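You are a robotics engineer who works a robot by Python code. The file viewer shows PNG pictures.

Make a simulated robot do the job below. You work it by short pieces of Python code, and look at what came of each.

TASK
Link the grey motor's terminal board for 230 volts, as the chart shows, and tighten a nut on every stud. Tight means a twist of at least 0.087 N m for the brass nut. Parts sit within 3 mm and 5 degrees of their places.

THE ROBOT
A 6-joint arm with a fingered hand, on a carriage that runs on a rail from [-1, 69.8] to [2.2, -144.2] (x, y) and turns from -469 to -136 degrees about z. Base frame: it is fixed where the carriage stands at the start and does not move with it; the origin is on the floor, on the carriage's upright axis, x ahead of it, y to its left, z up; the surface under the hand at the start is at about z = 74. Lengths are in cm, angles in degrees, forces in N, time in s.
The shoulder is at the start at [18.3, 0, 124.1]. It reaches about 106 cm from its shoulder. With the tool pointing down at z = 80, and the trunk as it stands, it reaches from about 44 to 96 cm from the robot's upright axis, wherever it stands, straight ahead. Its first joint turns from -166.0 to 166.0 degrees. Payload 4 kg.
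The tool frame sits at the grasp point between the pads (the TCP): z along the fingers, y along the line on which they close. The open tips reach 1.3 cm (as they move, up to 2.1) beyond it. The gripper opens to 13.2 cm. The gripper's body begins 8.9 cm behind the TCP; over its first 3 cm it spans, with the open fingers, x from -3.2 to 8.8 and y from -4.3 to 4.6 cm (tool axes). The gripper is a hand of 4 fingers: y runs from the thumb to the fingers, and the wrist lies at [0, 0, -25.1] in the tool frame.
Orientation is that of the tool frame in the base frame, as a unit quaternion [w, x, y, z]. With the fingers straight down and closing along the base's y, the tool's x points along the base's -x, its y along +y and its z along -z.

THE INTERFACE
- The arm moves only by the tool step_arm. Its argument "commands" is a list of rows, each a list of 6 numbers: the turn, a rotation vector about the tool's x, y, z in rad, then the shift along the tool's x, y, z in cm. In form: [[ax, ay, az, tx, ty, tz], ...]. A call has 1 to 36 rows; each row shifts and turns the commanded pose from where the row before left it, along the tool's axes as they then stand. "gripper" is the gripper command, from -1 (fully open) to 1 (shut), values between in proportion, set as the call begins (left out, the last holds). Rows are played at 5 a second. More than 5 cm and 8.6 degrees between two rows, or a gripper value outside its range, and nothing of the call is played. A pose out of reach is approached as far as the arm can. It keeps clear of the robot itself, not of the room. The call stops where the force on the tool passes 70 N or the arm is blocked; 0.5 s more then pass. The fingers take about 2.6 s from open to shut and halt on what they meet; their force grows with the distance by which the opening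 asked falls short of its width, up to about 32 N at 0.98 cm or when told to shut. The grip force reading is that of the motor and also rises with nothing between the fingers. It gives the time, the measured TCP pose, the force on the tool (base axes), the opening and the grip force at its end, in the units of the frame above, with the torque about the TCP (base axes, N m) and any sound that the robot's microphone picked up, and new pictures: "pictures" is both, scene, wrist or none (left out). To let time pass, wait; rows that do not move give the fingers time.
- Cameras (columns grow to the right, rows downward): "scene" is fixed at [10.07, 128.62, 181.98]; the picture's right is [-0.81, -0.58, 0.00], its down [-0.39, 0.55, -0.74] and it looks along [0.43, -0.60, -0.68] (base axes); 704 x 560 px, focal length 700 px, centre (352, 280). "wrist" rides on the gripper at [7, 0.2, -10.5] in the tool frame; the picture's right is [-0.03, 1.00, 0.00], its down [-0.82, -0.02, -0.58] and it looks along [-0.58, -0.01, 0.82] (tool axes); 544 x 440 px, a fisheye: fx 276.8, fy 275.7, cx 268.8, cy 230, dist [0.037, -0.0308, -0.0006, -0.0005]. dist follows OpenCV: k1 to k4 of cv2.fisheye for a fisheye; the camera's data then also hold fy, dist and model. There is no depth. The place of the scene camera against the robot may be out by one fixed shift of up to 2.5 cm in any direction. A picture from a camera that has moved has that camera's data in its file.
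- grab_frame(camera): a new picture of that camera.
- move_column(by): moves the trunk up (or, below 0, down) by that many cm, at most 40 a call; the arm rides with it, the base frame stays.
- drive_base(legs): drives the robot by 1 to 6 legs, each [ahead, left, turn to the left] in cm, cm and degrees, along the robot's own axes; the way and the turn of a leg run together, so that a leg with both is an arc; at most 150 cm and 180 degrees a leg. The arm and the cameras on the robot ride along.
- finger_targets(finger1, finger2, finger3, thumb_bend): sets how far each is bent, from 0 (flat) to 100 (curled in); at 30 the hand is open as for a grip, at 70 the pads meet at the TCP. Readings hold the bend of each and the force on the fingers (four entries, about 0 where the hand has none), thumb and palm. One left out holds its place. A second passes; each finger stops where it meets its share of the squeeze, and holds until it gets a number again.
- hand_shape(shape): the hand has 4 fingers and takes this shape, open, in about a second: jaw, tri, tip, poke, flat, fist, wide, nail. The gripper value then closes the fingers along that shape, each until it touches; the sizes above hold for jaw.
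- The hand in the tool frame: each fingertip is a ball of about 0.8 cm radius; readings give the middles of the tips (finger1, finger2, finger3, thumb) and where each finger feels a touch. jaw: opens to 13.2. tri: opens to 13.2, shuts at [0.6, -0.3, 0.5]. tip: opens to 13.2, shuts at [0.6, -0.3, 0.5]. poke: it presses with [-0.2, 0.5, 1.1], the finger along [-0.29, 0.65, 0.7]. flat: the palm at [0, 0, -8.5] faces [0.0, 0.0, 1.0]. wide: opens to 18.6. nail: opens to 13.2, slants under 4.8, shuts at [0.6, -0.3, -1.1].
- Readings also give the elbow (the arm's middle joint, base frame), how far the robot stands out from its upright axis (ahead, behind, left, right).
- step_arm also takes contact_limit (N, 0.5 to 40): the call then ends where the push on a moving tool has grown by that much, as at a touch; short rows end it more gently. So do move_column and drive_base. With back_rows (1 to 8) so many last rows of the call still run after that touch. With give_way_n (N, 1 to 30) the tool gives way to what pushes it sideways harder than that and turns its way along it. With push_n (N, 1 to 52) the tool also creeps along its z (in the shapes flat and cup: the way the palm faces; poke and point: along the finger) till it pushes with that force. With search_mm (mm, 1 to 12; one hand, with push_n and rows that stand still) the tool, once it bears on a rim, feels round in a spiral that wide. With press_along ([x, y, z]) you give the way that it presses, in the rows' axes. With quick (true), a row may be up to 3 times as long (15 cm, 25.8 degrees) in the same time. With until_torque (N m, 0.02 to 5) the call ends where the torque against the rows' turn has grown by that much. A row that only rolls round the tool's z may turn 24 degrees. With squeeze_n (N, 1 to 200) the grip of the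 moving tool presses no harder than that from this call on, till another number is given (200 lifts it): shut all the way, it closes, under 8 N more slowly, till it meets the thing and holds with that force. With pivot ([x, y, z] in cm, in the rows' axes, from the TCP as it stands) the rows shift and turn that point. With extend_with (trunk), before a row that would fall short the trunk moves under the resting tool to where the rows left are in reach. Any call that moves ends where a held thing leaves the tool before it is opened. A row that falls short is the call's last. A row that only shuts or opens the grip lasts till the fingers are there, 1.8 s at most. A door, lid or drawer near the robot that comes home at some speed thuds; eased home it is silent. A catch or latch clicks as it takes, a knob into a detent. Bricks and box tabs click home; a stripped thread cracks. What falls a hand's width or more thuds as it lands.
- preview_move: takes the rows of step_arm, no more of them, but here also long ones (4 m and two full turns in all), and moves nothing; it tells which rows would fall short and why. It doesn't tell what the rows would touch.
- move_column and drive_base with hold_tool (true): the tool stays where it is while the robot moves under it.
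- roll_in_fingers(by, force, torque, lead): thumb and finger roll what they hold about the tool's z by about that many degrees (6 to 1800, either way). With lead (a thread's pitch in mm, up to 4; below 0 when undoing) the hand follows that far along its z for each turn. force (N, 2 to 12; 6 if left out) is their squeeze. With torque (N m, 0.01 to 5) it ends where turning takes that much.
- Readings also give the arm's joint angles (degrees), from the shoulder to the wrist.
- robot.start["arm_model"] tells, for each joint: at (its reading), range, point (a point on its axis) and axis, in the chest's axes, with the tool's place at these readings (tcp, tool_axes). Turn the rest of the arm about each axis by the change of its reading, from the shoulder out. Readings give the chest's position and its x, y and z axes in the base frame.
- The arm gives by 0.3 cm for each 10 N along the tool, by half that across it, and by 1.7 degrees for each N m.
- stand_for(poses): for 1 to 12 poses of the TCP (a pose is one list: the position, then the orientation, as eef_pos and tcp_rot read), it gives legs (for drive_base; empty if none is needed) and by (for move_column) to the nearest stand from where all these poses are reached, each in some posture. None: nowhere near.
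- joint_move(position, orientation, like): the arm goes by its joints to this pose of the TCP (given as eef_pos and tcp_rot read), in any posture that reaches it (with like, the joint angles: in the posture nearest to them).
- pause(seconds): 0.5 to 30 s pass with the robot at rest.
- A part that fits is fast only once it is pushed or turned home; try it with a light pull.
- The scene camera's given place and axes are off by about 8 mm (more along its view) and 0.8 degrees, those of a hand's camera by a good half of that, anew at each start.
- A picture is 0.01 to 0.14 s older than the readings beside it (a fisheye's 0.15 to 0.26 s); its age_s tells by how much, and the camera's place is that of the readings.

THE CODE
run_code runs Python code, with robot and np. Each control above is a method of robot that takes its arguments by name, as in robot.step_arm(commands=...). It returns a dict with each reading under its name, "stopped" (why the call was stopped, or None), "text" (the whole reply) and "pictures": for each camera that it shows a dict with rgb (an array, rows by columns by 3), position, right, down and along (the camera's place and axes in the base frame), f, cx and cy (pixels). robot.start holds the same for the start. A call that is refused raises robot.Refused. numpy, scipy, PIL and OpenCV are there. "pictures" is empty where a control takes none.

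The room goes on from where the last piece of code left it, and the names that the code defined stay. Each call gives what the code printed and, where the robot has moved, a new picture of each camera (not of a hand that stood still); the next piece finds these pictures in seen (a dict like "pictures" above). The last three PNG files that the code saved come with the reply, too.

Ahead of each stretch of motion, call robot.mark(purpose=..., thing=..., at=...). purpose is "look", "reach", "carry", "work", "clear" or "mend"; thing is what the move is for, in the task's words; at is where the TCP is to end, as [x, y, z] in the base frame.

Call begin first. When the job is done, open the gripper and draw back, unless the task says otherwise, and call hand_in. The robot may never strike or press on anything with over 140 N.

Request:
begin()

```text
The code runs in /workdir/runs/start0.
clock: 0.0
eef_pos: [70.47, -0.44, 117.33]
tcp_rot: [0.0, 0.0, 1.0, 0.0]
wrist_force: [0.1, 0.2, 0.5]
wrist_torque: [0.01, -0.02, 0.02]
grip_width: 13.2
finger_force: 0.1
shape: jaw
bend: [30.0, 30.0, 30.0, 30.0]
finger forces: [0.1, 0.0, 0.0, 0.0, 0.0, 0.0]
fingertips: [[1.76, 7.34, 0.5], [-1.83, 7.34, 0.48], [-1.79, -7.38, 0.52], [1.8, -7.44, 0.45]]
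joint angles: [0.5, 22.1, 0.0, 104.7, 0.0, 53.2, -90.5]
elbow: [37.87, -0.17, 162.05]
trunk travel left (down, up): [-55.5, 7.3]
robot x, y, heading: [0.13, 0.2, -0.0]
stands out: [75.3, 30.0, 93.0, 167.4]
chest position: [18.37, 0.01, 124.01]
chest axes: [[1.0, 0.0, 0.0], [0.0, 1.0, 0.0], [0.0, 0.0, 1.0]]
at 0 s; pictures: scene, wrist
```

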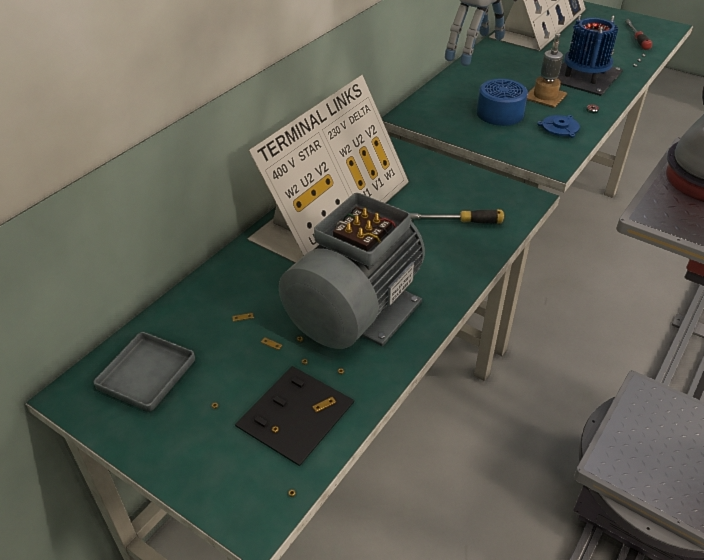

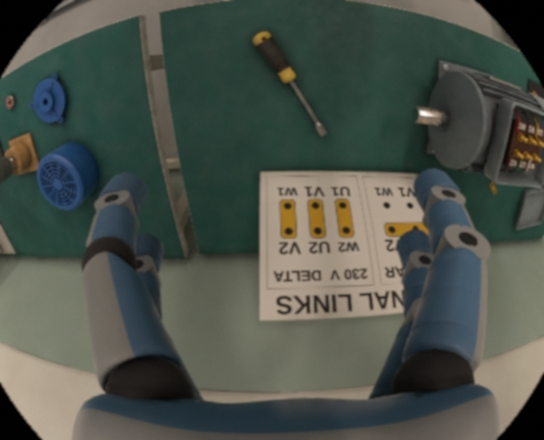

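```python
from PIL import Image
import cv2, json
s=robot.start
for k,v in s.items():
    if k not in('pictures','text'): print(k,':',v)
for c,p in s['pictures'].items():
    print(c,{k:v for k,v in p.items() if k!='rgb'})
def crop(p,box,sc,name):
    im=Image.fromarray(p['rgb'] if isinstance(p,dict) else p).crop(box)
    im=im.resize((int(im.width*sc),int(im.height*sc)),Image.BICUBIC); im.save(name)
P=s['pictures']
crop(P['scene'],(300,170,440,290),7,'a.png')
crop(P['scene'],(180,290,380,510),5,'b.png')
crop(P['wrist'],(380,40,544,240),5,'c.png')
```

```text
stopped : None
clock : 0.0
eef_pos : [70.47, -0.44, 117.33]
tcp_rot : [0.0, 0.0, 1.0, 0.0]
wrist_force : [0.1, 0.2, 0.5]
wrist_torque : [0.01, -0.02, 0.02]
grip_width : 13.2
finger_force : 0.1
shape : jaw
bend : [30.0, 30.0, 30.0, 30.0]
finger forces : [0.1, 0.0, 0.0, 0.0, 0.0, 0.0]
fingertips : [[1.76, 7.34, 0.5], [-1.83, 7.34, 0.48], [-1.79, -7.38, 0.52], [1.8, -7.44, 0.45]]
joint angles : [0.5, 22.1, 0.0, 104.7, 0.0, 53.2, -90.5]
elbow : [37.87, -0.17, 162.05]
trunk travel left (down, up) : [-55.5, 7.3]
robot x, y, heading : [0.13, 0.2, -0.0]
stands out : [75.3, 30.0, 93.0, 167.4]
chest position : [18.37, 0.01, 124.01]
chest axes : [[1.0, 0.0, 0.0], [0.0, 1.0, 0.0], [0.0, 0.0, 1.0]]
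arm_model : {'at': [0.48, 22.1, 0.0, 104.74, 0.0, 53.15, -90.48], 'range': [[-164.0, 164.0], [-84.0, 118.0], [0.0, 0.0], [2.0, 147.0], [-164.0, 164.0], [-115.0, 115.0], [-172.0, 172.0]], 'point': [[0.0, 0.0, -16.25], [0.0, 0.0, 0.0], [4.79, -0.04, 11.79], [19.66, -0.16, 37.78], [31.69, -0.26, 33.77], [52.15, -0.44, 18.43], [52.15, -0.44, 11.43]], 'axis': [[0.0, 0.0, -1.0], [0.0084, 1.0, 0.0], [0.0, 0.0, 0.0], [0.0084, 1.0, 0.0], [0.8002, -0.0067, -0.5997], [0.0083, 1.0, -0.0001], [0.0, -0.0001, -1.0]], 'slides': [False, False, False, False, False, False, False], 'tcp': [52.16, -0.44, -6.7], 'tool_axes': [[-1.0, -0.0001, 0.0], [-0.0001, 1.0, -0.0001], [0.0, -0.0001, -1.0]]}
scene {'position': array([ 10.07, 128.62, 181.98]), 'right': array([-0.8133, -0.5819,  0.    ]), 'down': array([-0.3929,  0.5492, -0.7376]), 'along': array([ 0.4292, -0.5999, -0.6752]), 'f': 699.6, 'cx': 352.0, 'cy': 280.0, 'age_s': 0.095}
wrist {'position': array([ 63.53,  -0.47, 127.96]), 'right': array([0.0238, 0.9997, 0.0014]), 'down': array([ 0.8158, -0.0202,  0.5779]), 'along': array([ 0.5778, -0.0125, -0.8161]), 'f': 276.8, 'cx': 268.8, 'cy': 230.0, 'fy': 275.7, 'dist': array([ 0.037 , -0.0308, -0.0006, -0.0005]), 'model': 'fisheye', 'age_s': 0.227}
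at 0 s; pictures: a.png, b.png, c.png
```

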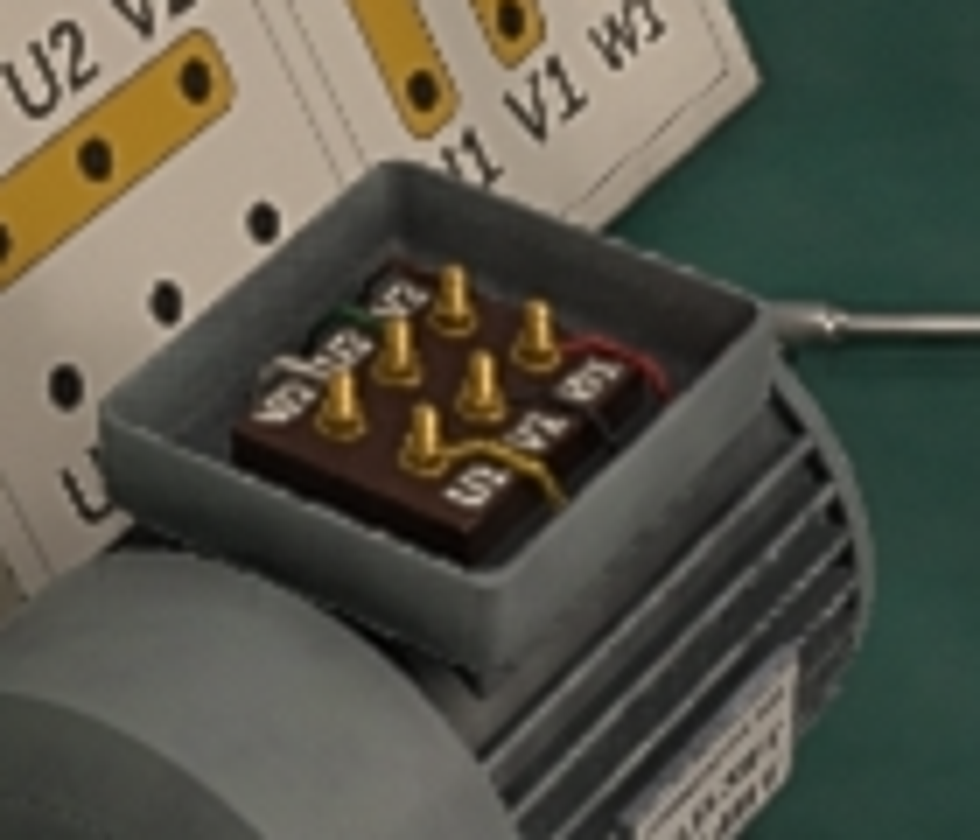

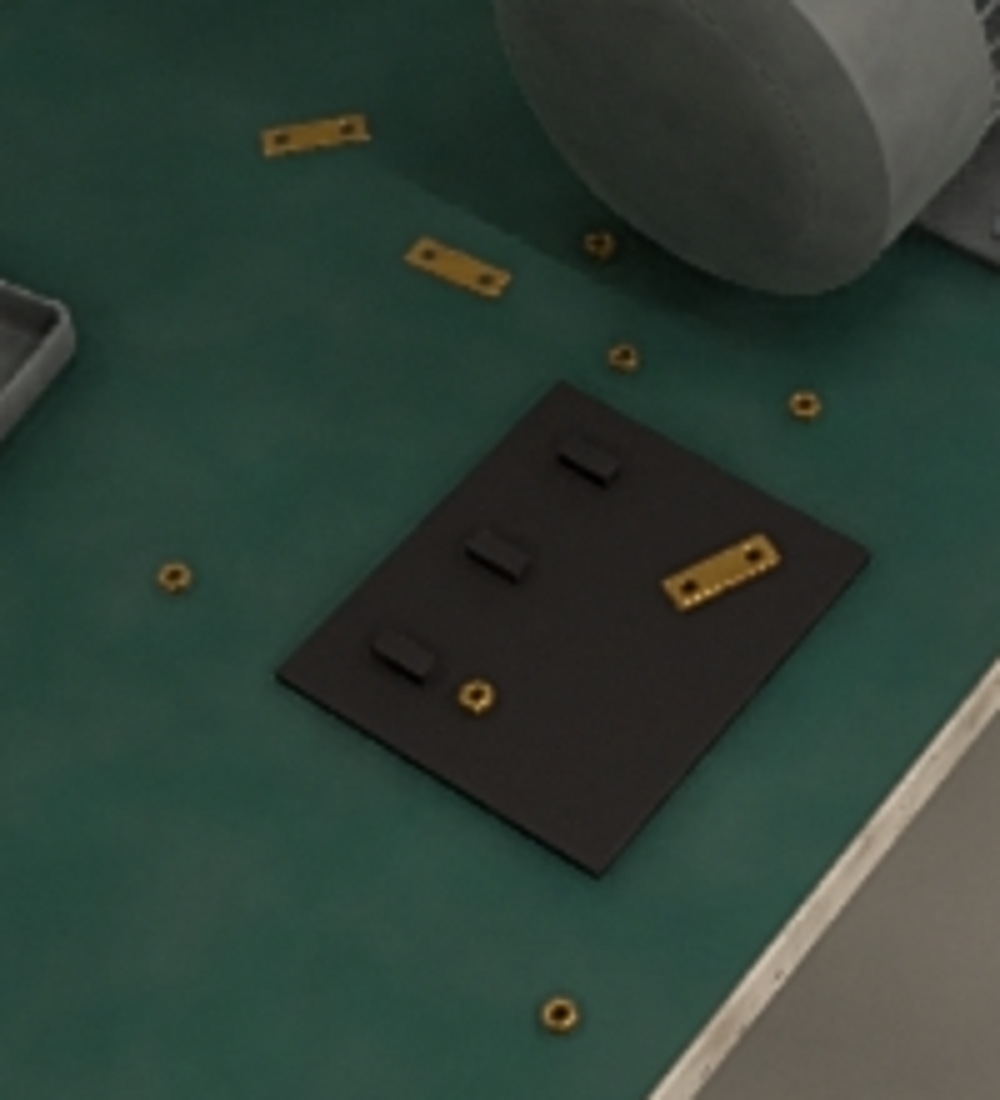

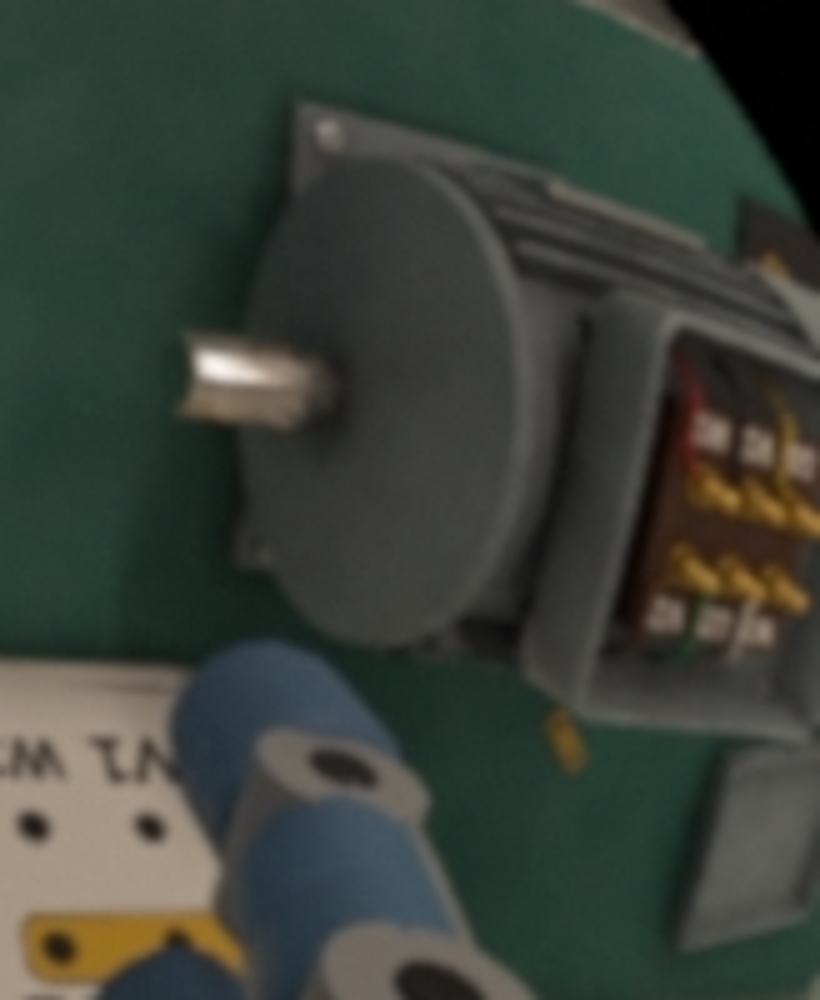

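```python
from scipy.spatial.transform import Rotation as Rot
def ray(p,u,v):
    x=(u-p['cx'])/p['f']; y=(v-p['cy'])/p.get('fy',p['f'])
    if p.get('model')=='fisheye':
        td=np.hypot(x,y); k=p['dist']; t=td
        for _ in range(20):
            g=t*(1+k[0]*t**2+k[1]*t**4+k[2]*t**6+k[3]*t**8)-td
            t-=g/(1+3*k[0]*t**2+5*k[1]*t**4+7*k[2]*t**6+9*k[3]*t**8)
        s_=np.sin(t)/max(td,1e-9); d=np.array([x*s_,y*s_,np.cos(t)])
    else: d=np.array([x,y,1.])
    d=d[0]*np.array(p['right'])+d[1]*np.array(p['down'])+d[2]*np.array(p['along'])
    return np.array(p['position'],float),d/np.linalg.norm(d)
def proj(p,X):
    d=np.array(X,float)-p['position']; c=np.array([d@p['right'],d@p['down'],d@p['along']])
    if p.get('model')=='fisheye':
        r=np.hypot(c[0],c[1]); t=np.arctan2(r,c[2]); k=p['dist']
        td=t*(1+k[0]*t**2+k[1]*t**4+k[2]*t**6+k[3]*t**8)
        return np.array([p['cx']+p['f']*td*c[0]/r,p['cy']+p['fy']*td*c[1]/r])
    return np.array([p['cx']+p['f']*c[0]/c[2],p['cy']+p['f']*c[1]/c[2]])
def onz(p,u,v,z):
    o,d=ray(p,u,v); return o+d*(z-o[2])/d[2]
def tri(*obs):
    A=np.zeros((3,3));b=np.zeros(3);R=[]
    for p,u,v in obs:
        o,d=ray(p,u,v); M=np.eye(3)-np.outer(d,d); A+=M;b+=M@o;R.append((M,o))
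    X=np.linalg.solve(A,b); return X,[round(float(np.linalg.norm(M@(X-o))),2) for M,o in R]
np.set_printoptions(precision=2,suppress=True,linewidth=150)
S0,W0=P['scene'],P['wrist']
def avg(cam,n=8):
    fs=[robot.grab_frame(camera=cam)['pictures'][cam] for _ in range(n)]
    q=dict(fs[-1]); q['rgb']=np.mean([f['rgb'] for f in fs],0).round().astype(np.uint8); return q
S0a=avg('scene')
print('V2 top',tri((S0,300+455/7,170+270/7),(W0,380+712/5,40+582/5)))
print('W1 top',tri((S0,300+538/7,170+303/7),(W0,380+733/5,40+500/5)))
print('W2 top',tri((S0,300+343/7,170+375/7),(W0,380+800/5,40+602/5)))
print('box corner',tri((S0,300+770/7,170+305/7),(W0,380+665/5,40+315/5)))
print('box corner',tri((S0,300+395/7,170+165/7),(W0,380+580/5,40+710/5)))
print('driver end',tri((S0,503,216),(W0,259,36)), tri((S0,412,217),(W0,323,134)))
print('link',tri((S0,243,317),(W0,380+565/5,40+740/5)))
for n,(u,v) in dict(L1=(315,135),L2=(457,267),L3=(722,572),n1=(598,243),n2=(624,357),n3=(805,404),n4=(174,576),n5=(477,695),n6=(560,1013),m1=(562,380),m2=(870,553),m3=(598,876),m4=(277,677)).items():
    print(n,onz(S0,180+u/5,290+v/5,74.2))
for u,v in [(27,404),(275,556),(560,196),(384,122)]: print(onz(S0,u,v,74))
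crop(S0a,(300,170,440,290),7,'a.png')
crop(S0a,(180,290,380,510),5,'b.png')
crop(S0a,(380,170,540,260),6,'c.png')
```

```text
V2 top (array([72.14, 36.75, 99.17]), [0.51, 0.51])
W1 top (array([69.42, 36.66, 99.21]), [0.47, 0.47])
W2 top (array([72.09, 42.31, 99.02]), [0.45, 0.45])
box corner (array([64.68, 32.18, 98.61]), [0.33, 0.33])
box corner (array([77.02, 32.9 , 98.53]), [0.45, 0.45])
driver end (array([59.25, -2.03, 79.47]), [0.38, 0.38]) (array([77.39,  9.29, 78.08]), [0.06, 0.06])
link (array([88.74, 57.61, 76.19]), [0.48, 0.48])
L1 [90.83 56.16 74.2 ]
L2 [80.85 58.45 74.2 ]
L3 [62.39 64.56 74.2 ]
n1 [76.93 53.99 74.2 ]
n2 [72.15 58.27 74.2 ]
n3 [64.73 56.   74.2 ]
n4 [79.29 76.88 74.2 ]
n5 [66.35 74.33 74.2 ]
n6 [55.56 82.71 74.2 ]
m1 [73.42 60.67 74.2 ]
m2 [58.31 60.53 74.2 ]
m3 [57.88 77.74 74.2 ]
m4 [72.92 78.04 74.2 ]
[108.86  97.5   74.  ]
[50.72 92.95 74.  ]
[ 53.25 -25.78  74.  ]
[112.13 -30.72  74.  ]
at 0 s; pictures: a.png, b.png, c.png
```

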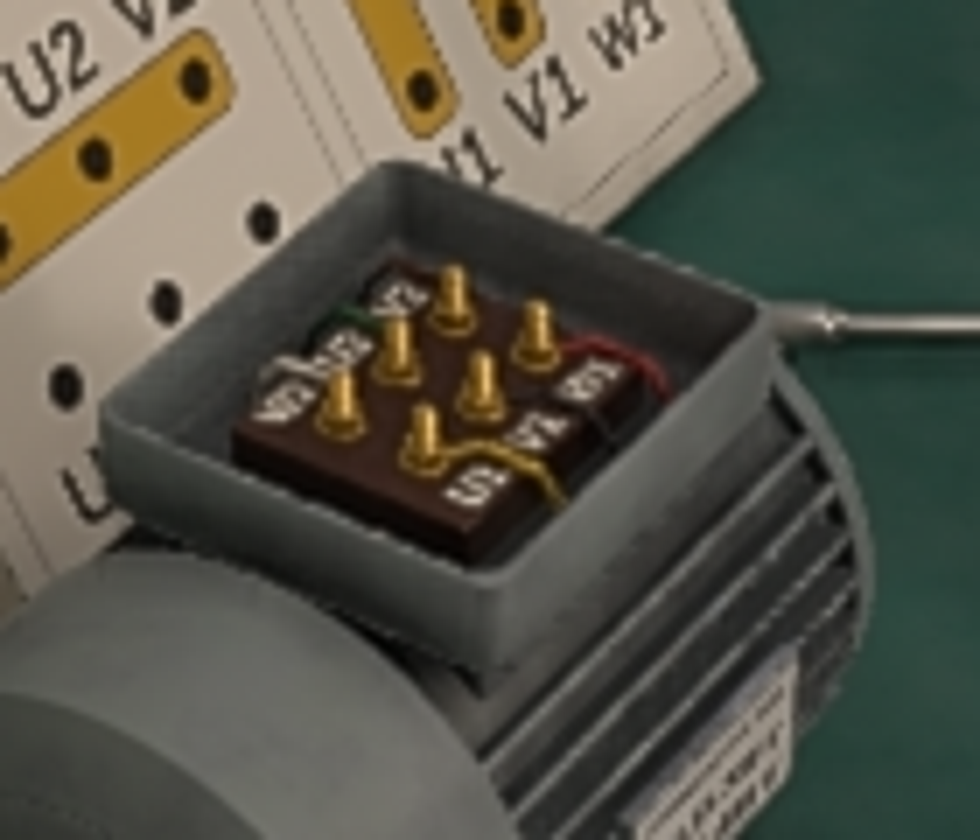

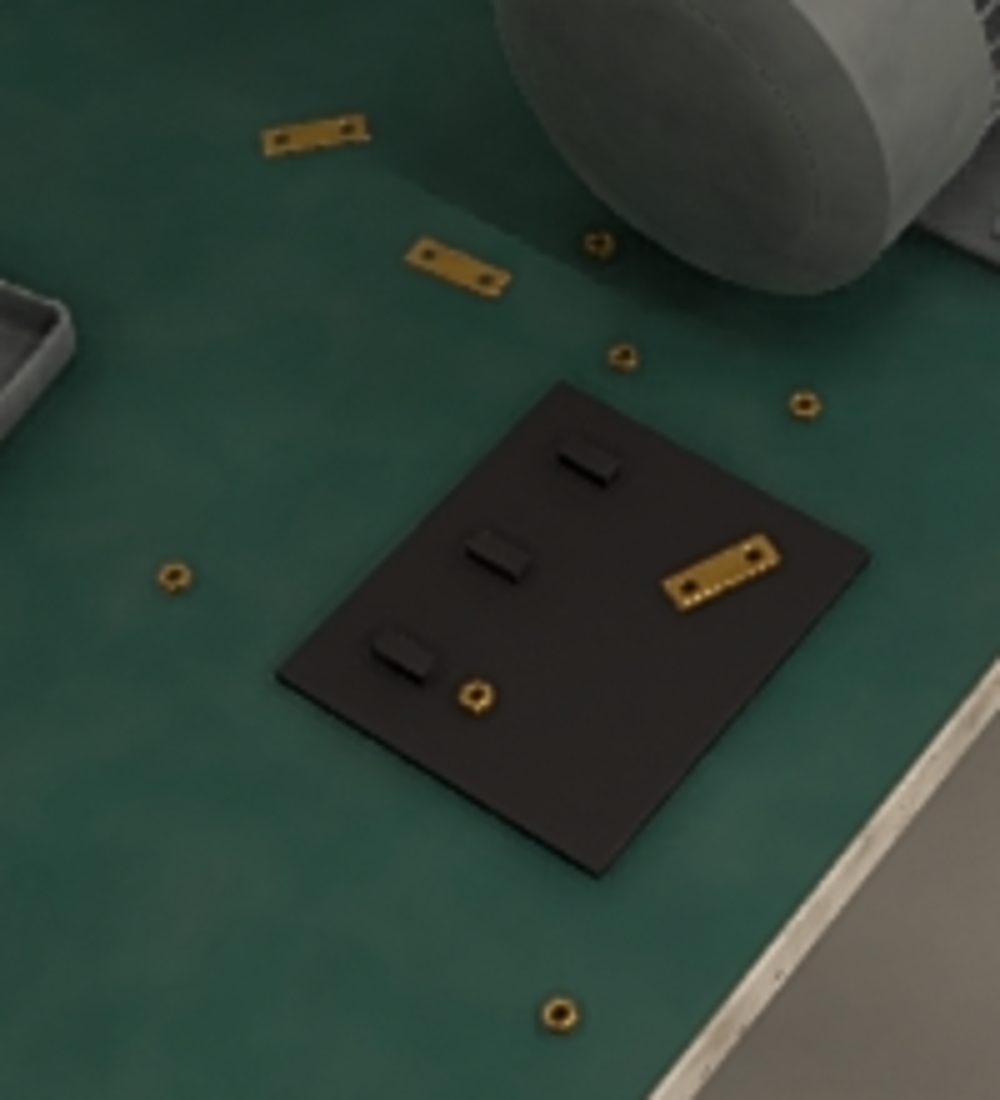

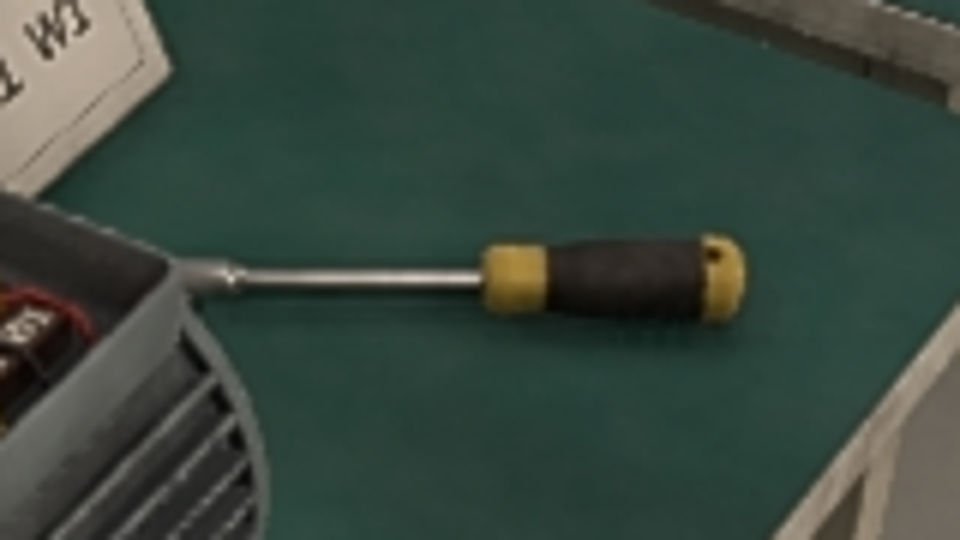

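```python
LOG=[]
def show(r,keys=('stopped','clock','eef_pos','tcp_rot','wrist_force','wrist_torque','grip_width','finger_force','fingertips','finger forces')):
    print(' | '.join(f"{k}: {r.get(k)}" for k in keys))
robot.mark(purpose='reach',thing='link',at=[69.7,47.6,117.3])
r=robot.hand_shape(shape='nail'); print(r['text'])
r=robot.drive_base(legs=[[-0.7,48,0]]); print(r['text'])
W1=avg('wrist'); S1=avg('scene')
V={'W0':W0,'W1':W1}
crop(W1,(0,0,544,440),2,'a.png')
```

```text
clock: 0.9
eef_pos: [70.47, -0.44, 117.33]
tcp_rot: [0.0, 0.0, 1.0, 0.0]
wrist_force: [0.2, -0.6, -0.6]
wrist_torque: [0.01, 0.01, 0.02]
grip_width: 13.2
finger_force: 0.0
shape: nail
bend: [30.0, 30.0, 30.0, 30.0]
finger forces: [0.1, 0.0, 0.0, 0.0, 0.1, 0.0]
fingertips: [[1.76, 7.34, 0.5], [-1.83, 7.34, 0.48], [-1.79, -7.38, 0.52], [1.8, -7.44, 0.45]]
joint angles: [0.5, 22.1, 0.0, 104.7, 0.0, 53.2, -90.5]
elbow: [37.87, -0.17, 162.05]
trunk travel left (down, up): [-55.5, 7.3]
robot x, y, heading: [0.13, 0.2, -0.0]
stands out: [75.3, 30.0, 93.0, 167.4]
chest position: [18.37, 0.01, 124.01]
chest axes: [[1.0, 0.0, 0.0], [0.0, 1.0, 0.0], [0.0, 0.0, 1.0]]
clock: 3.9
eef_pos: [69.76, 47.71, 117.33]
tcp_rot: [0.0, 0.0, 1.0, 0.0]
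wrist_force: [-0.1, -0.5, 0.3]
wrist_torque: [0.0, -0.02, -0.05]
grip_width: 13.2
finger_force: 0.0
shape: nail
bend: [30.0, 30.0, 30.0, 30.0]
finger forces: [0.0, 0.1, 0.1, 0.1, 0.0, 0.0]
fingertips: [[1.76, 7.34, 0.5], [-1.83, 7.34, 0.48], [-1.79, -7.38, 0.52], [1.8, -7.44, 0.45]]
joint angles: [0.5, 22.1, 0.0, 104.7, 0.0, 53.2, -90.5]
elbow: [36.93, 47.79, 161.68]
trunk travel left (down, up): [-55.5, 7.3]
robot x, y, heading: [-0.9, 47.94, -0.2]
stands out: [75.3, 30.0, 44.9, 215.5]
chest position: [17.63, 48.14, 124.07]
chest axes: [[1.0, 0.0, 0.0], [0.0, 1.0, 0.0], [0.0, 0.0, 1.0]]
at 4 s; pictures: scene, wrist, a.png
```

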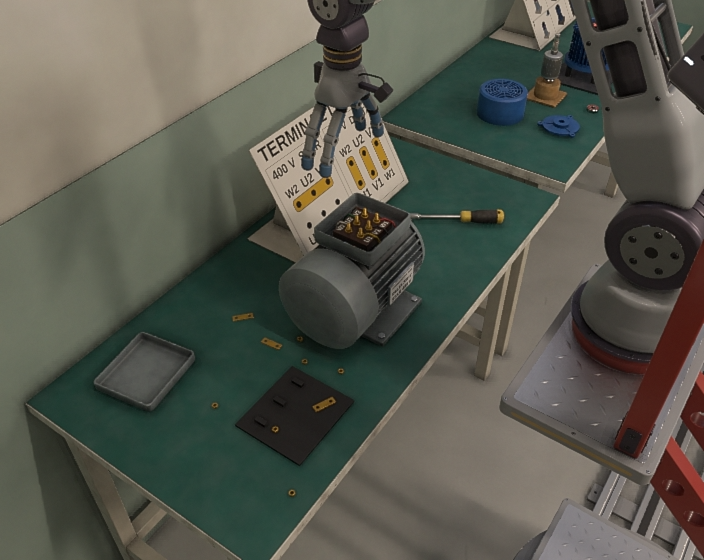

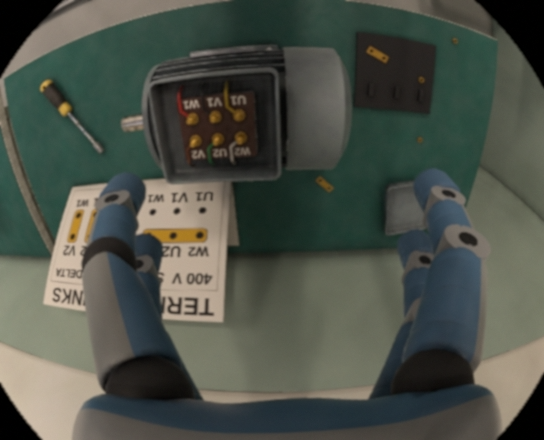

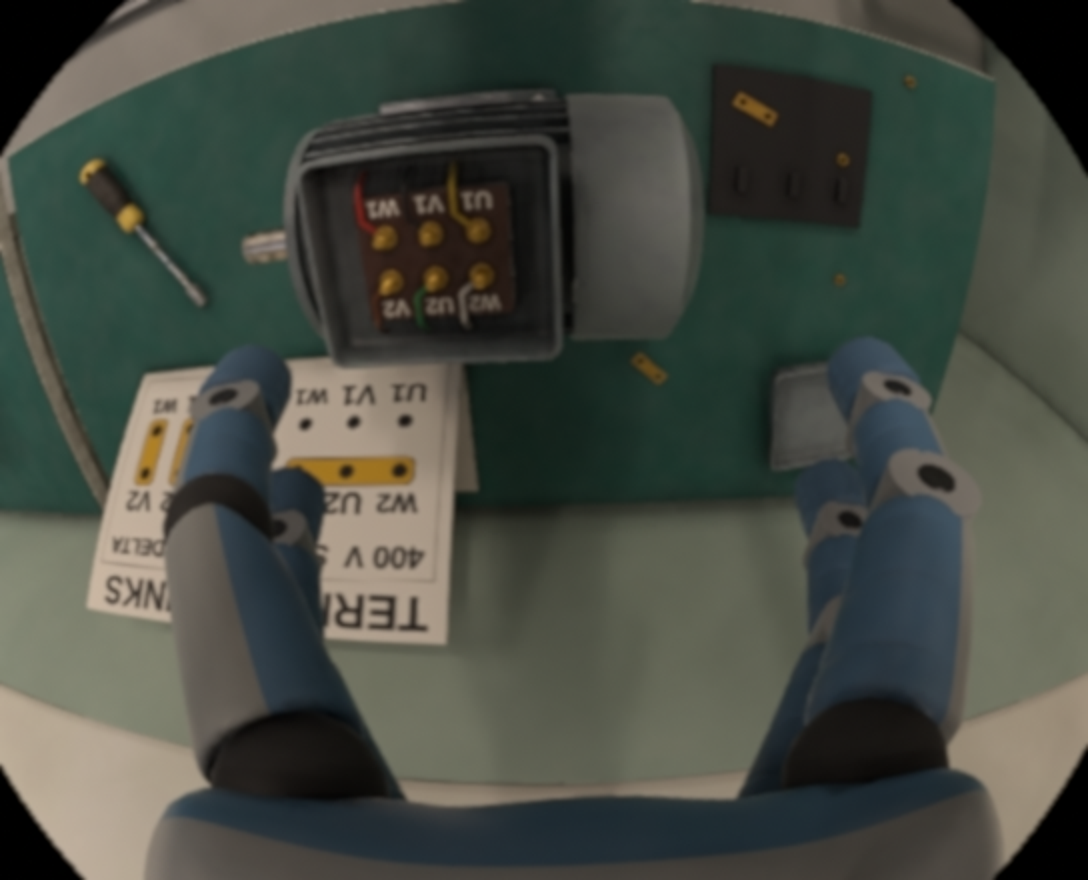

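```python
print({k:v for k,v in W1.items() if k!='rgb'})
crop(W1,(150,60,290,190),7,'a.png')
crop(W1,(300,20,480,210),5,'b.png')
W0c=W0
crop(W0,(480,90,544,200),9,'c.png')
print('link',tri((W0,380+565/5,40+740/5),(W1,324.5,184)))
print('driver end',tri((W1,45,82),(W0,259,36)), tri((W1,102,151),(W0,323,134)))
print('V2',tri((W1,391/2,282/2),(W0,380+700/5,40+575/5)))
print('W1',tri((W1,384/2,238/2),(W0,380+715/5,40+495/5)))
```

```text
{'position': array([ 62.81,  47.83, 127.96]), 'right': array([0.03, 1.  , 0.  ]), 'down': array([ 0.82, -0.02,  0.58]), 'along': array([ 0.58, -0.01, -0.82]), 'f': 276.8, 'cx': 268.8, 'cy': 230.0, 'fy': 275.7, 'dist': array([ 0.04, -0.03, -0.  , -0.  ]), 'model': 'fisheye', 'age_s': 0.229}
link (array([88.98, 59.26, 74.35]), [0.1, 0.1])
driver end (array([58.86, -2.01, 74.72]), [0.35, 0.35]) (array([78.27, 10.03, 74.15]), [0.14, 0.14])
V2 (array([72.06, 38.92, 96.51]), [0.17, 0.17])
W1 (array([69.35, 38.82, 96.38]), [0.16, 0.16])
at 4 s; pictures: a.png, b.png, c.png
```

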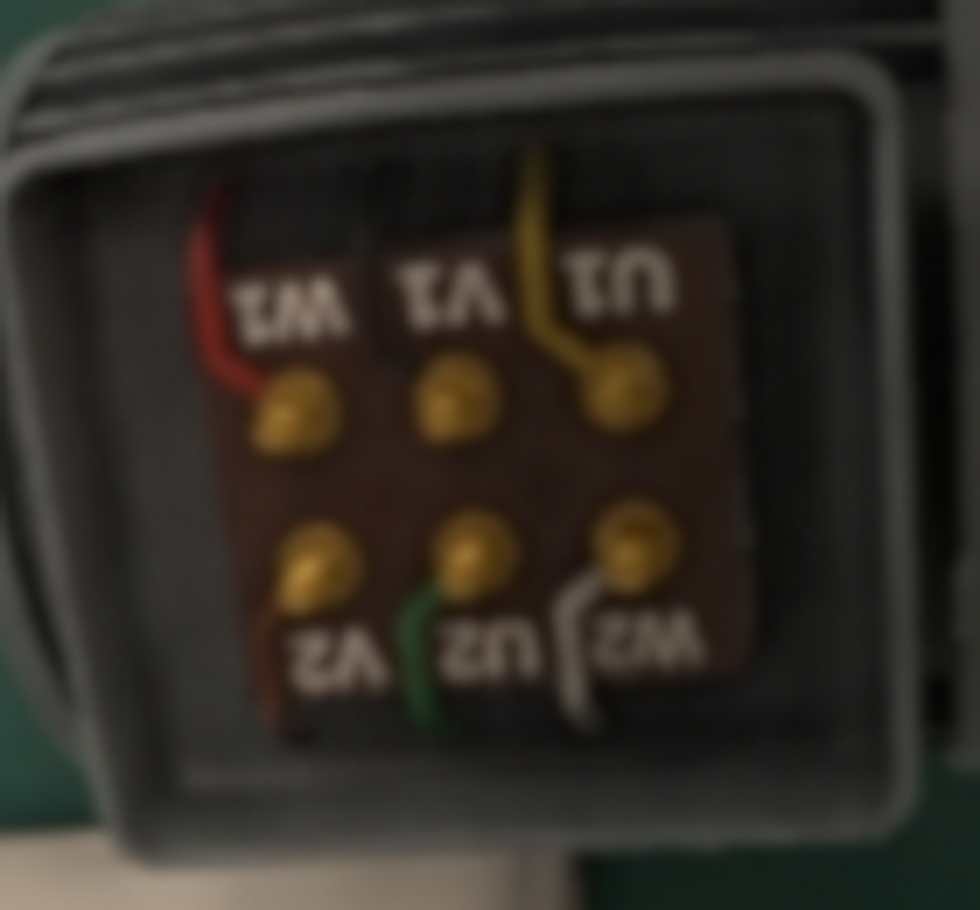

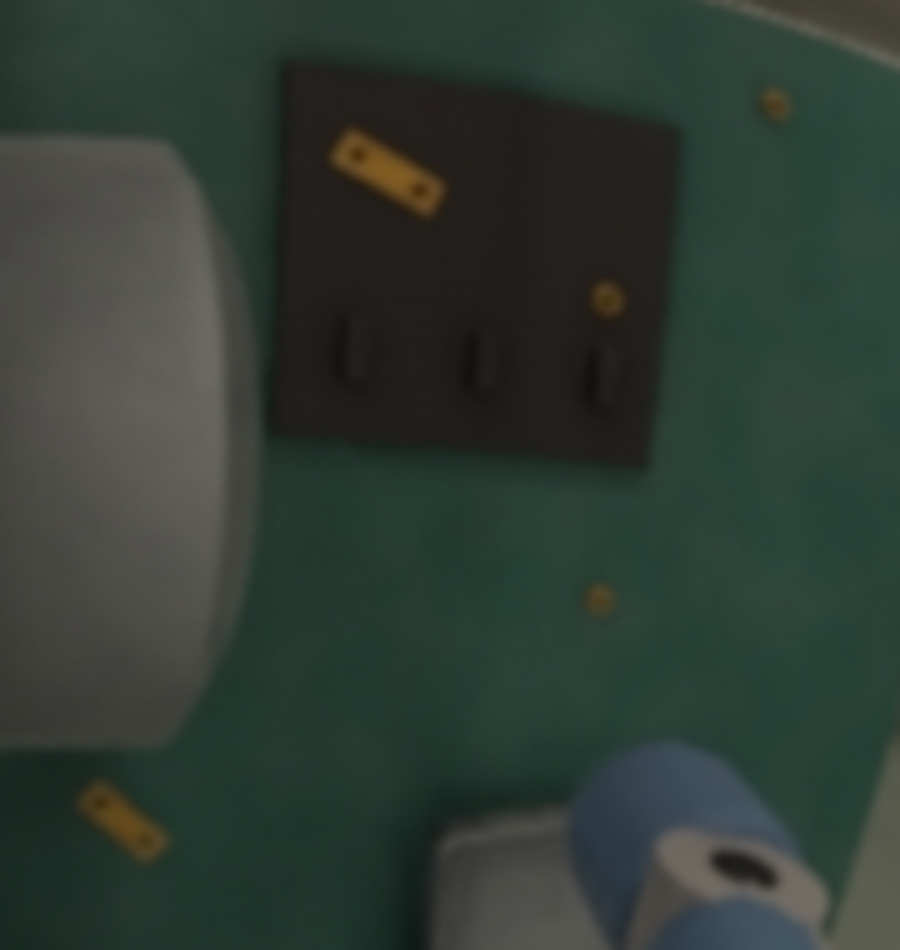

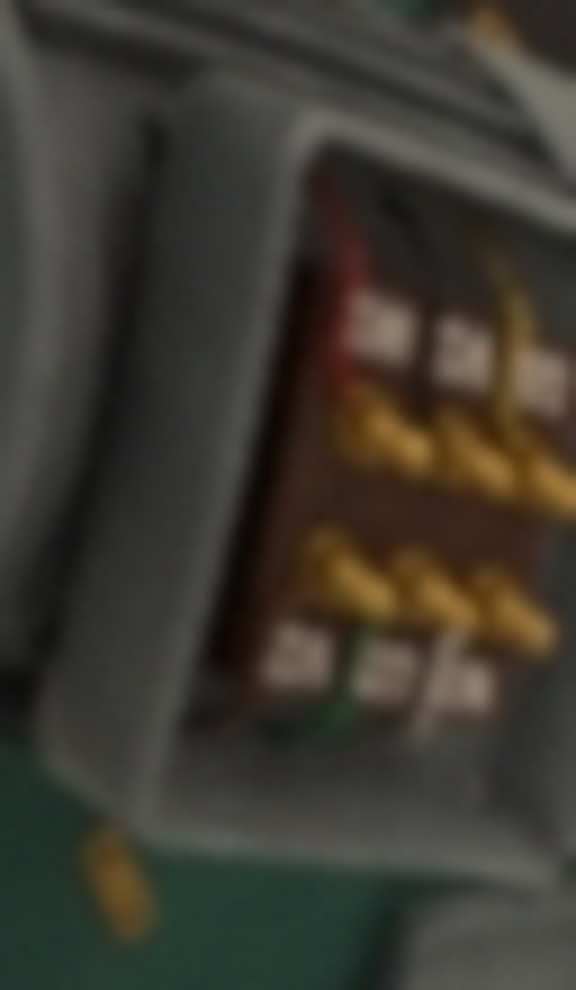

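```python
np.set_printoptions(precision=3,suppress=True,linewidth=150)
for W in (W0,W1): print([np.array(W[k]) for k in('position','right','down','along')])
from scipy.optimize import least_squares
def sb(u,v): return (180+u/5-.5,290+v/5-.5)
def sa(u,v): return (300+u/7-.5,170+v/7-.5)
def wb(u,v): return (300+u/5-.5,20+v/5-.5)
def wa(u,v): return (150+u/7-.5,60+v/7-.5)
def w0c(u,v): return (480+u/9-.5,90+v/9-.5)
obs={ # name: {view: uv}
'L1a':dict(S=sb(349,129),W1=wb(100,802)),'L1b':dict(S=sb(281,139),W1=wb(146,840)),
'L1':dict(S=sb(315,135),W1=wb(123,821),W0=w0c(118,885)),
'L3a':dict(S=sb(753,555),W1=wb(357,154)),'L3b':dict(S=sb(689,587),W1=wb(420,190)),
'n4':dict(S=sb(174,577),W1=wb(600,599)),'n5':dict(S=sb(477,696),W1=wb(608,299)),'n6':dict(S=sb(560,1014),W1=wb(775,104)),
'm2':dict(S=sb(870,553),W1=wb(283,62)),'m3':dict(S=sb(598,874),W1=wb(680,128)),'m4':dict(S=sb(277,675),W1=wb(649,467)),
'tV2':dict(S=sa(454,272),W1=wa(298,590),W0=w0c(378,600)),'tW1':dict(S=sa(539,305),W1=wa(277,428),W0=w0c(418,457)),
'tU2':dict(S=sa(399,322),W1=wa(460,575),W0=w0c(463,617)),'tV1':dict(S=sa(484,357),W1=wa(441,413),W0=w0c(500,483)),
'tW2':dict(S=sa(342,375),W1=wa(630,563),W0=w0c(540,635)),'tU1':dict(S=sa(426,411),W1=wa(617,400)),
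'c1':dict(S=sa(775,305),W1=wa(5,170),W0=w0c(305,115)),'c2':dict(S=sa(395,165),W1=wa(130,855),W0=w0c(150,830)),
'c3':dict(S=sa(103,412),W1=wa(900,825)),'c4':dict(S=sa(490,583),W1=wa(880,72)),
'dr':dict(W1=(102,151),W0=(323,134)),
}
def adj(p,x):
    q=dict(p); R=Rot.from_rotvec(x[3:6]).as_matrix()
    q['position']=np.array(p['position'])+x[:3]
    for k in('right','down','along'): q[k]=R@np.array(p[k])
    return q
names=list(obs); views=dict(S=S0a,W0=W0,W1=W1)
X0=np.array([tri(*[(views[k],*uv) for k,uv in obs[n].items()])[0] for n in names])
def res(x):
    vs=dict(views); vs['S']=adj(S0a,x[:6]); X=x[6:].reshape(-1,3); o=[]
    for n,p in zip(names,X):
        for k,uv in obs[n].items(): o+=list((proj(vs[k],p)-uv)/0.5)
        if n in('L1','L1a','L1b','n4','n6'): o.append((p[2]-74.3)/0.3)
    return np.r_[o,x[:3]/2,x[3:6]/0.014]
f=least_squares(res,np.r_[np.zeros(6),X0.ravel()]); print(f.x[:6],np.sqrt(np.mean(f.fun**2)))
for n,p in zip(names,f.x[6:].reshape(-1,3)): print(n,p)
SC=adj(S0a,f.x[:6])
for n,(u,v) in dict(L2a=(428,255),L2b=(486,280),n1=(598,243),n2=(624,357),n3=(805,404)).items(): print(n,onz(SC,*sb(u,v),74.3))
for u,v in [(285,47),(332,48),(285,169),(333,169),(350,110)]: print(onz(W1,u,v,86))
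```

```text
[array([ 63.53,  -0.47, 127.96]), array([0.024, 1.   , 0.001]), array([ 0.816, -0.02 ,  0.578]), array([ 0.578, -0.013, -0.816])]
[array([ 62.81,  47.83, 127.96]), array([0.026, 1.   , 0.001]), array([ 0.816, -0.022,  0.578]), array([ 0.578, -0.014, -0.816])]
[ 0.163  1.952 -1.866  0.004  0.    -0.008] 0.708033844969211
L1a [87.998 58.138 74.176]
L1b [89.86  60.3   74.243]
L1 [88.976 59.225 74.18 ]
L3a [60.354 66.738 74.769]
L3b [61.429 69.325 74.806]
n4 [77.657 79.799 74.415]
n5 [64.613 77.747 75.112]
n6 [54.428 85.704 74.491]
m2 [57.011 63.883 74.353]
m3 [56.691 80.811 74.651]
m4 [71.429 80.998 74.664]
tV2 [72.08  38.656 97.18 ]
tW1 [69.254 38.689 97.26 ]
tU2 [72.005 41.46  97.23 ]
tV1 [69.236 41.444 97.287]
tW2 [71.95  44.294 97.249]
tU1 [69.152 44.264 97.222]
c1 [64.304 34.337 96.6  ]
c2 [77.068 34.537 96.66 ]
c3 [77.059 48.617 96.488]
c4 [64.121 48.518 96.518]
dr [78.298 10.031 74.132]
L2a [80.526 61.826 74.3  ]
L2b [77.711 61.522 74.3  ]
n1 [75.254 57.318 74.3  ]
n2 [70.607 61.539 74.3  ]
n3 [63.314 59.372 74.3  ]
[61.134 50.172 86.   ]
[61.061 56.864 86.   ]
[80.383 50.045 86.   ]
[80.429 58.005 86.   ]
[70.437 60.005 86.   ]
at 4 s; pictures: none, as the robot has not moved
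```

```python
ST={'r':r}
def q2R(q): return Rot.from_quat([q[1],q[2],q[3],q[0]])
def pose(r=None):
    r=r or ST['r']; return np.array(r['eef_pos'],float),q2R(r['tcp_rot'])
def Rdown(ax):  # tool x at heading ax (deg), z down
    a=np.radians(ax); x=np.array([np.cos(a),np.sin(a),0]); z=np.array([0,0,-1.]); return Rot.from_matrix(np.c_[x,np.cross(z,x),z])
def head(R):
    m=R.as_matrix(); return np.degrees(np.arctan2(m[1,0],m[0,0]))%360
def gv(w): return float(np.clip(1-w/6.6,-1,1))
def mkrows(ps,Rs):
    rows=[]
    for i in range(1,len(ps)):
        rows.append([float(a) for a in np.r_[(Rs[i-1].inv()*Rs[i]).as_rotvec(),Rs[i-1].inv().apply(ps[i]-ps[i-1])]])
    return rows
def path(pts,R1=None,v=4.0,w=7.5,rwin=(0,1),start=None,rnd=4.0,nmin=2,rv=None):
    p0,R0=start or pose(); R1=R0 if R1 is None else R1
    W=[p0]+[np.array(p,float) for p in pts]; D=[W[0]]
    for i in range(1,len(W)-1):
        a,b,c=W[i-1],W[i],W[i+1]; la,lc=np.linalg.norm(a-b),np.linalg.norm(c-b)
        da=min(rnd,la*(0.5 if i>1 else 0.7)); dc=min(rnd,lc*0.5); A=b+(a-b)/la*da; C=b+(c-b)/lc*dc
        for t in np.linspace(0,1,12): D.append((1-t)**2*A+2*t*(1-t)*b+t*t*C)
    D.append(W[-1]); D=np.array(D); s=np.r_[0,np.cumsum(np.linalg.norm(np.diff(D,axis=0),axis=1))]; L=s[-1]
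    rv=(R0.inv()*R1).as_rotvec() if rv is None else np.array(rv)
    for n in range(nmin,80):
        t=np.linspace(0,1,n+1); e=0.25
        vel=lambda t:np.minimum(1,np.minimum(t,1-t)/e+0.12)
        tt=np.linspace(0,1,401); c=np.r_[0,np.cumsum(vel((tt[1:]+tt[:-1])/2))]; c/=c[-1]; u=np.interp(t,tt,c)
        ps=[np.array([np.interp(x*L,s,D[:,k]) for k in range(3)]) for x in u] if L>1e-6 else [p0]*(n+1)
        ur=np.clip((u-rwin[0])/(rwin[1]-rwin[0]),0,1)
        Rs=[R0*Rot.from_rotvec(rv*x) for x in ur]; rows=np.array(mkrows(ps,Rs))
        if np.linalg.norm(rows[:,3:],axis=1).max()<=v and np.degrees(np.linalg.norm(rows[:,:3],axis=1)).max()<=w: break
    return rows.tolist()
def step(rows,**k):
    r=robot.step_arm(commands=rows,**k); ST['r']=r; LOG.append(r); return r
def tips(r=None):
    r=r or ST['r']; p,R=pose(r); return p+R.apply(np.array(r['fingertips']))
VW={}
def snap(name,n=6):
    w=avg('wrist',n); w['r']=ST['r']; VW[name]=w; return w
W0['r']=robot.start; W1['r']=ST['r']; VW['W0']=W0; VW['W1']=W1
Rg=Rdown(247.4); tgt=np.array([60.9,68.0,84.0])-Rg.apply([0.6,-0.3,0])
rows=path([[tgt[0],tgt[1],106],tgt],Rg,rnd=10,rwin=(0,0.8)); print(len(rows))
pv=robot.preview_move(commands=rows); print(pv['text'])
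robot.mark(purpose='reach',thing='link',at=tgt.tolist())
r=step(rows,gripper=gv(2.6)); print(r['text']); print(tgt,head(pose()[1]))
w=snap('L3h'); crop(w,(0,0,544,440),2,'a.png')
```

```text
15
every row is in reach
fingertips at the last pose, as now bent (base frame): [[53.3, 69.8, 83.6], [54.7, 73.1, 83.6], [68.4, 67.4, 83.6], [67.0, 64.1, 83.6]]
clock: 7.2
eef_pos: [60.81, 68.66, 84.02]
tcp_rot: [0.002, -0.555, 0.832, 0.001]
wrist_force: [0.0, 0.5, 0.4]
wrist_torque: [-0.03, -0.01, 0.03]
grip_width: 2.63
finger_force: 0.1
shape: nail
bend: [68.0, 68.0, 68.0, 51.0]
finger forces: [0.1, 0.0, 0.0, 0.1, 0.0, 0.0]
fingertips: [[1.78, 2.12, -1.1], [-1.82, 2.08, -1.11], [-1.86, -2.08, -1.0], [1.83, -2.09, -1.08]]
joint angles: [-25.3, 54.6, 0.0, 114.7, 0.6, 10.6, -132.6]
elbow: [51.15, 64.02, 145.55]
joints allow a turn about the tool's z of: [300.0, -40.0]
trunk travel left (down, up): [-55.5, 7.3]
robot x, y, heading: [-0.9, 47.99, -0.2]
stands out: [69.3, 30.0, 44.8, 215.5]
chest position: [17.63, 48.18, 124.07]
chest axes: [[1.0, 0.0, 0.0], [0.0, 1.0, 0.0], [0.0, 0.0, 1.0]]
[60.854 68.669 84.   ] 247.4119837310101
at 7 s; pictures: scene, wrist, a.png
```

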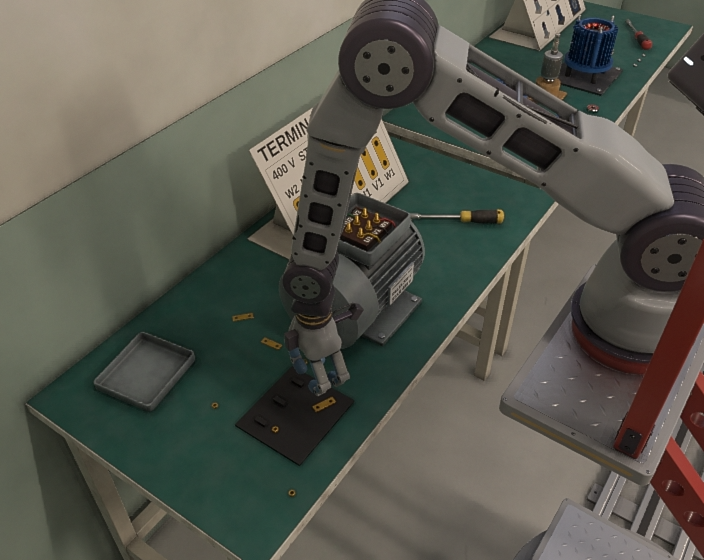

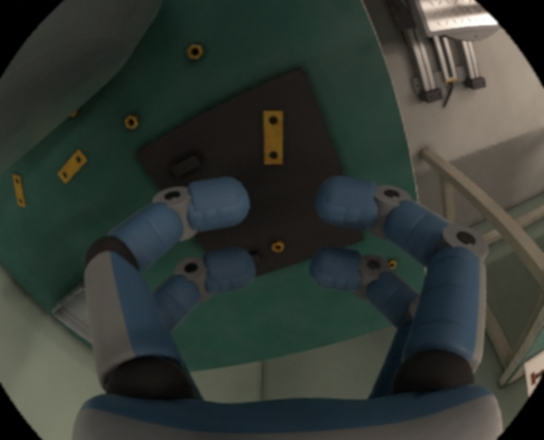

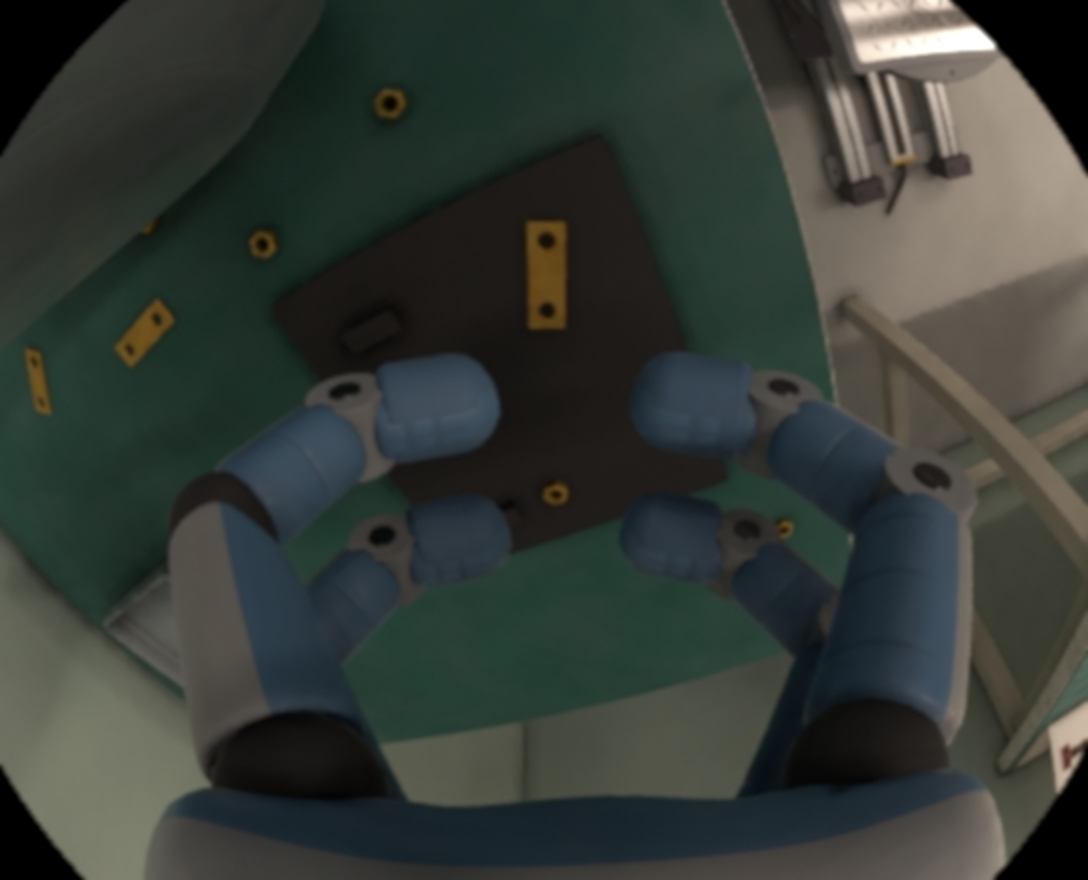

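```python
def camtool(w):
    p,R=pose(w['r']); return R.inv().apply(w['position']-p),R.inv().apply(np.array([w['right'],w['down'],w['along']]))
for k,w in VW.items():
    a,b=camtool(w); print(k,a,b.ravel())
def grid(p,box,sc,name=None,stepx=10,marks=(),gain=1.0):
    a=np.clip((p['rgb'] if isinstance(p,dict) else p).astype(float)*gain,0,255).astype(np.uint8)
    im=Image.fromarray(a).crop(box); im=np.array(im.resize((im.width*sc,im.height*sc),Image.BICUBIC))
    for u in range((box[0]//stepx+1)*stepx,box[2],stepx):
        x=int((u-box[0]+.5)*sc); cv2.line(im,(x,0),(x,8),(255,255,255),1); cv2.putText(im,str(u),(x-12,20),0,0.4,(255,255,255),1)
    for v in range((box[1]//stepx+1)*stepx,box[3],stepx):
        y=int((v-box[1]+.5)*sc); cv2.line(im,(0,y),(8,y),(255,255,255),1); cv2.putText(im,str(v),(10,y+4),0,0.4,(255,255,255),1)
    for m in marks:
        m=np.atleast_2d(m); q=((m-np.array(box[:2])+.5)*sc).round().astype(np.int32)
        if len(q)==1: cv2.drawMarker(im,tuple(int(t) for t in q[0]),(255,0,0),cv2.MARKER_CROSS,9,1)
        else: cv2.polylines(im,[q],True,(0,255,255),1,cv2.LINE_AA)
    if name: Image.fromarray(im).save(name)
    return im
from scipy import ndimage as ndi
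def hole(p,u,v,rad=3):
    g=ndi.gaussian_filter(p['rgb'][...,0].astype(float),max(0.6,rad*0.4)); c=np.array([u,v],float)
    from scipy.optimize import minimize
    u0,v0=int(u)-12,int(v)-12; sub=ndi.spline_filter(g[max(v0,0):v0+25,max(u0,0):u0+25]); o=np.array([max(u0,0),max(v0,0)])
    fn=lambda c:ndi.map_coordinates(sub,[[c[1]-o[1]],[c[0]-o[0]]],prefilter=False)[0]
    return minimize(fn,c,method='Nelder-Mead',options=dict(initial_simplex=[c,c+[.5,0],c+[0,.5]],xatol=0.01)).x
w=VW['L3h']
for n,uv in dict(L3a=(273,120),L3b=(273.5,155),n3=(195,51.5),n2=(131,122),L2b=(78,159),L2a=(65,175),n5=(278,247),n6=(392,264),L1a=(16.5,180),L1b=(20,200)).items():
    h=hole(w,*uv); print(n,h,onz(w,*h,74.8 if n[:2] in('L3','n5') else 74.3))
# finger geometry in tool frame
wt=dict(w); a,b=camtool(w); wt['position']=a; wt['right'],wt['down'],wt['along']=b
for uv in [(392,193),(466,238),(172,195),(373,264),(190,268)]:
    o,d=ray(wt,*uv); xx=2.65 if uv[1]<250 else -0.95; print(uv,o+d*(xx-o[0])/d[0])
grid(w,(150,90,420,300),4,'a.png',20,[proj(wt,t) for t in r['fingertips']],1.5)
grid(avg('scene'),(270,290,390,420),8,'b.png',gain=1.5)
```

```text
W0 [  6.94  -0.03 -10.63] [-0.024  1.    -0.001 -0.816 -0.02  -0.578 -0.578 -0.013  0.816]
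W1 [  6.95   0.12 -10.63] [-0.026  1.    -0.001 -0.816 -0.022 -0.578 -0.578 -0.014  0.816]
L3h [  6.96    0.069 -10.491] [-0.027  1.    -0.001 -0.818 -0.023 -0.575 -0.575 -0.014  0.818]
L3a [272.813 119.897] [59.573 66.349 74.8  ]
L3b [273.124 154.783] [60.631 68.806 74.8  ]
n3 [194.62   51.258] [62.36 59.43 74.3 ]
n2 [130.75  121.764] [69.434 61.471 74.3  ]
L2b [ 78.14 159.05] [76.135 61.316 74.3  ]
L2a [ 64.496 174.27 ] [78.725 61.589 74.3  ]
n5 [277.604 247.01 ] [63.789 77.037 74.8  ]
n6 [379.25  268.344] [55.285 84.605 74.3  ]
L1a [ 16.818 180.463] [85.836 58.289 74.3  ]
L1b [ 20.094 200.521] [87.59  60.213 74.3  ]
(392, 193) [ 2.65   4.335 -2.234]
(466, 238) [ 2.65   5.821 -5.   ]
(172, 195) [ 2.65  -3.484 -2.043]
(373, 264) [-0.95   4.391 -1.984]
(190, 268) [-0.95  -3.534 -1.958]
at 7 s; pictures: a.png, b.png
```

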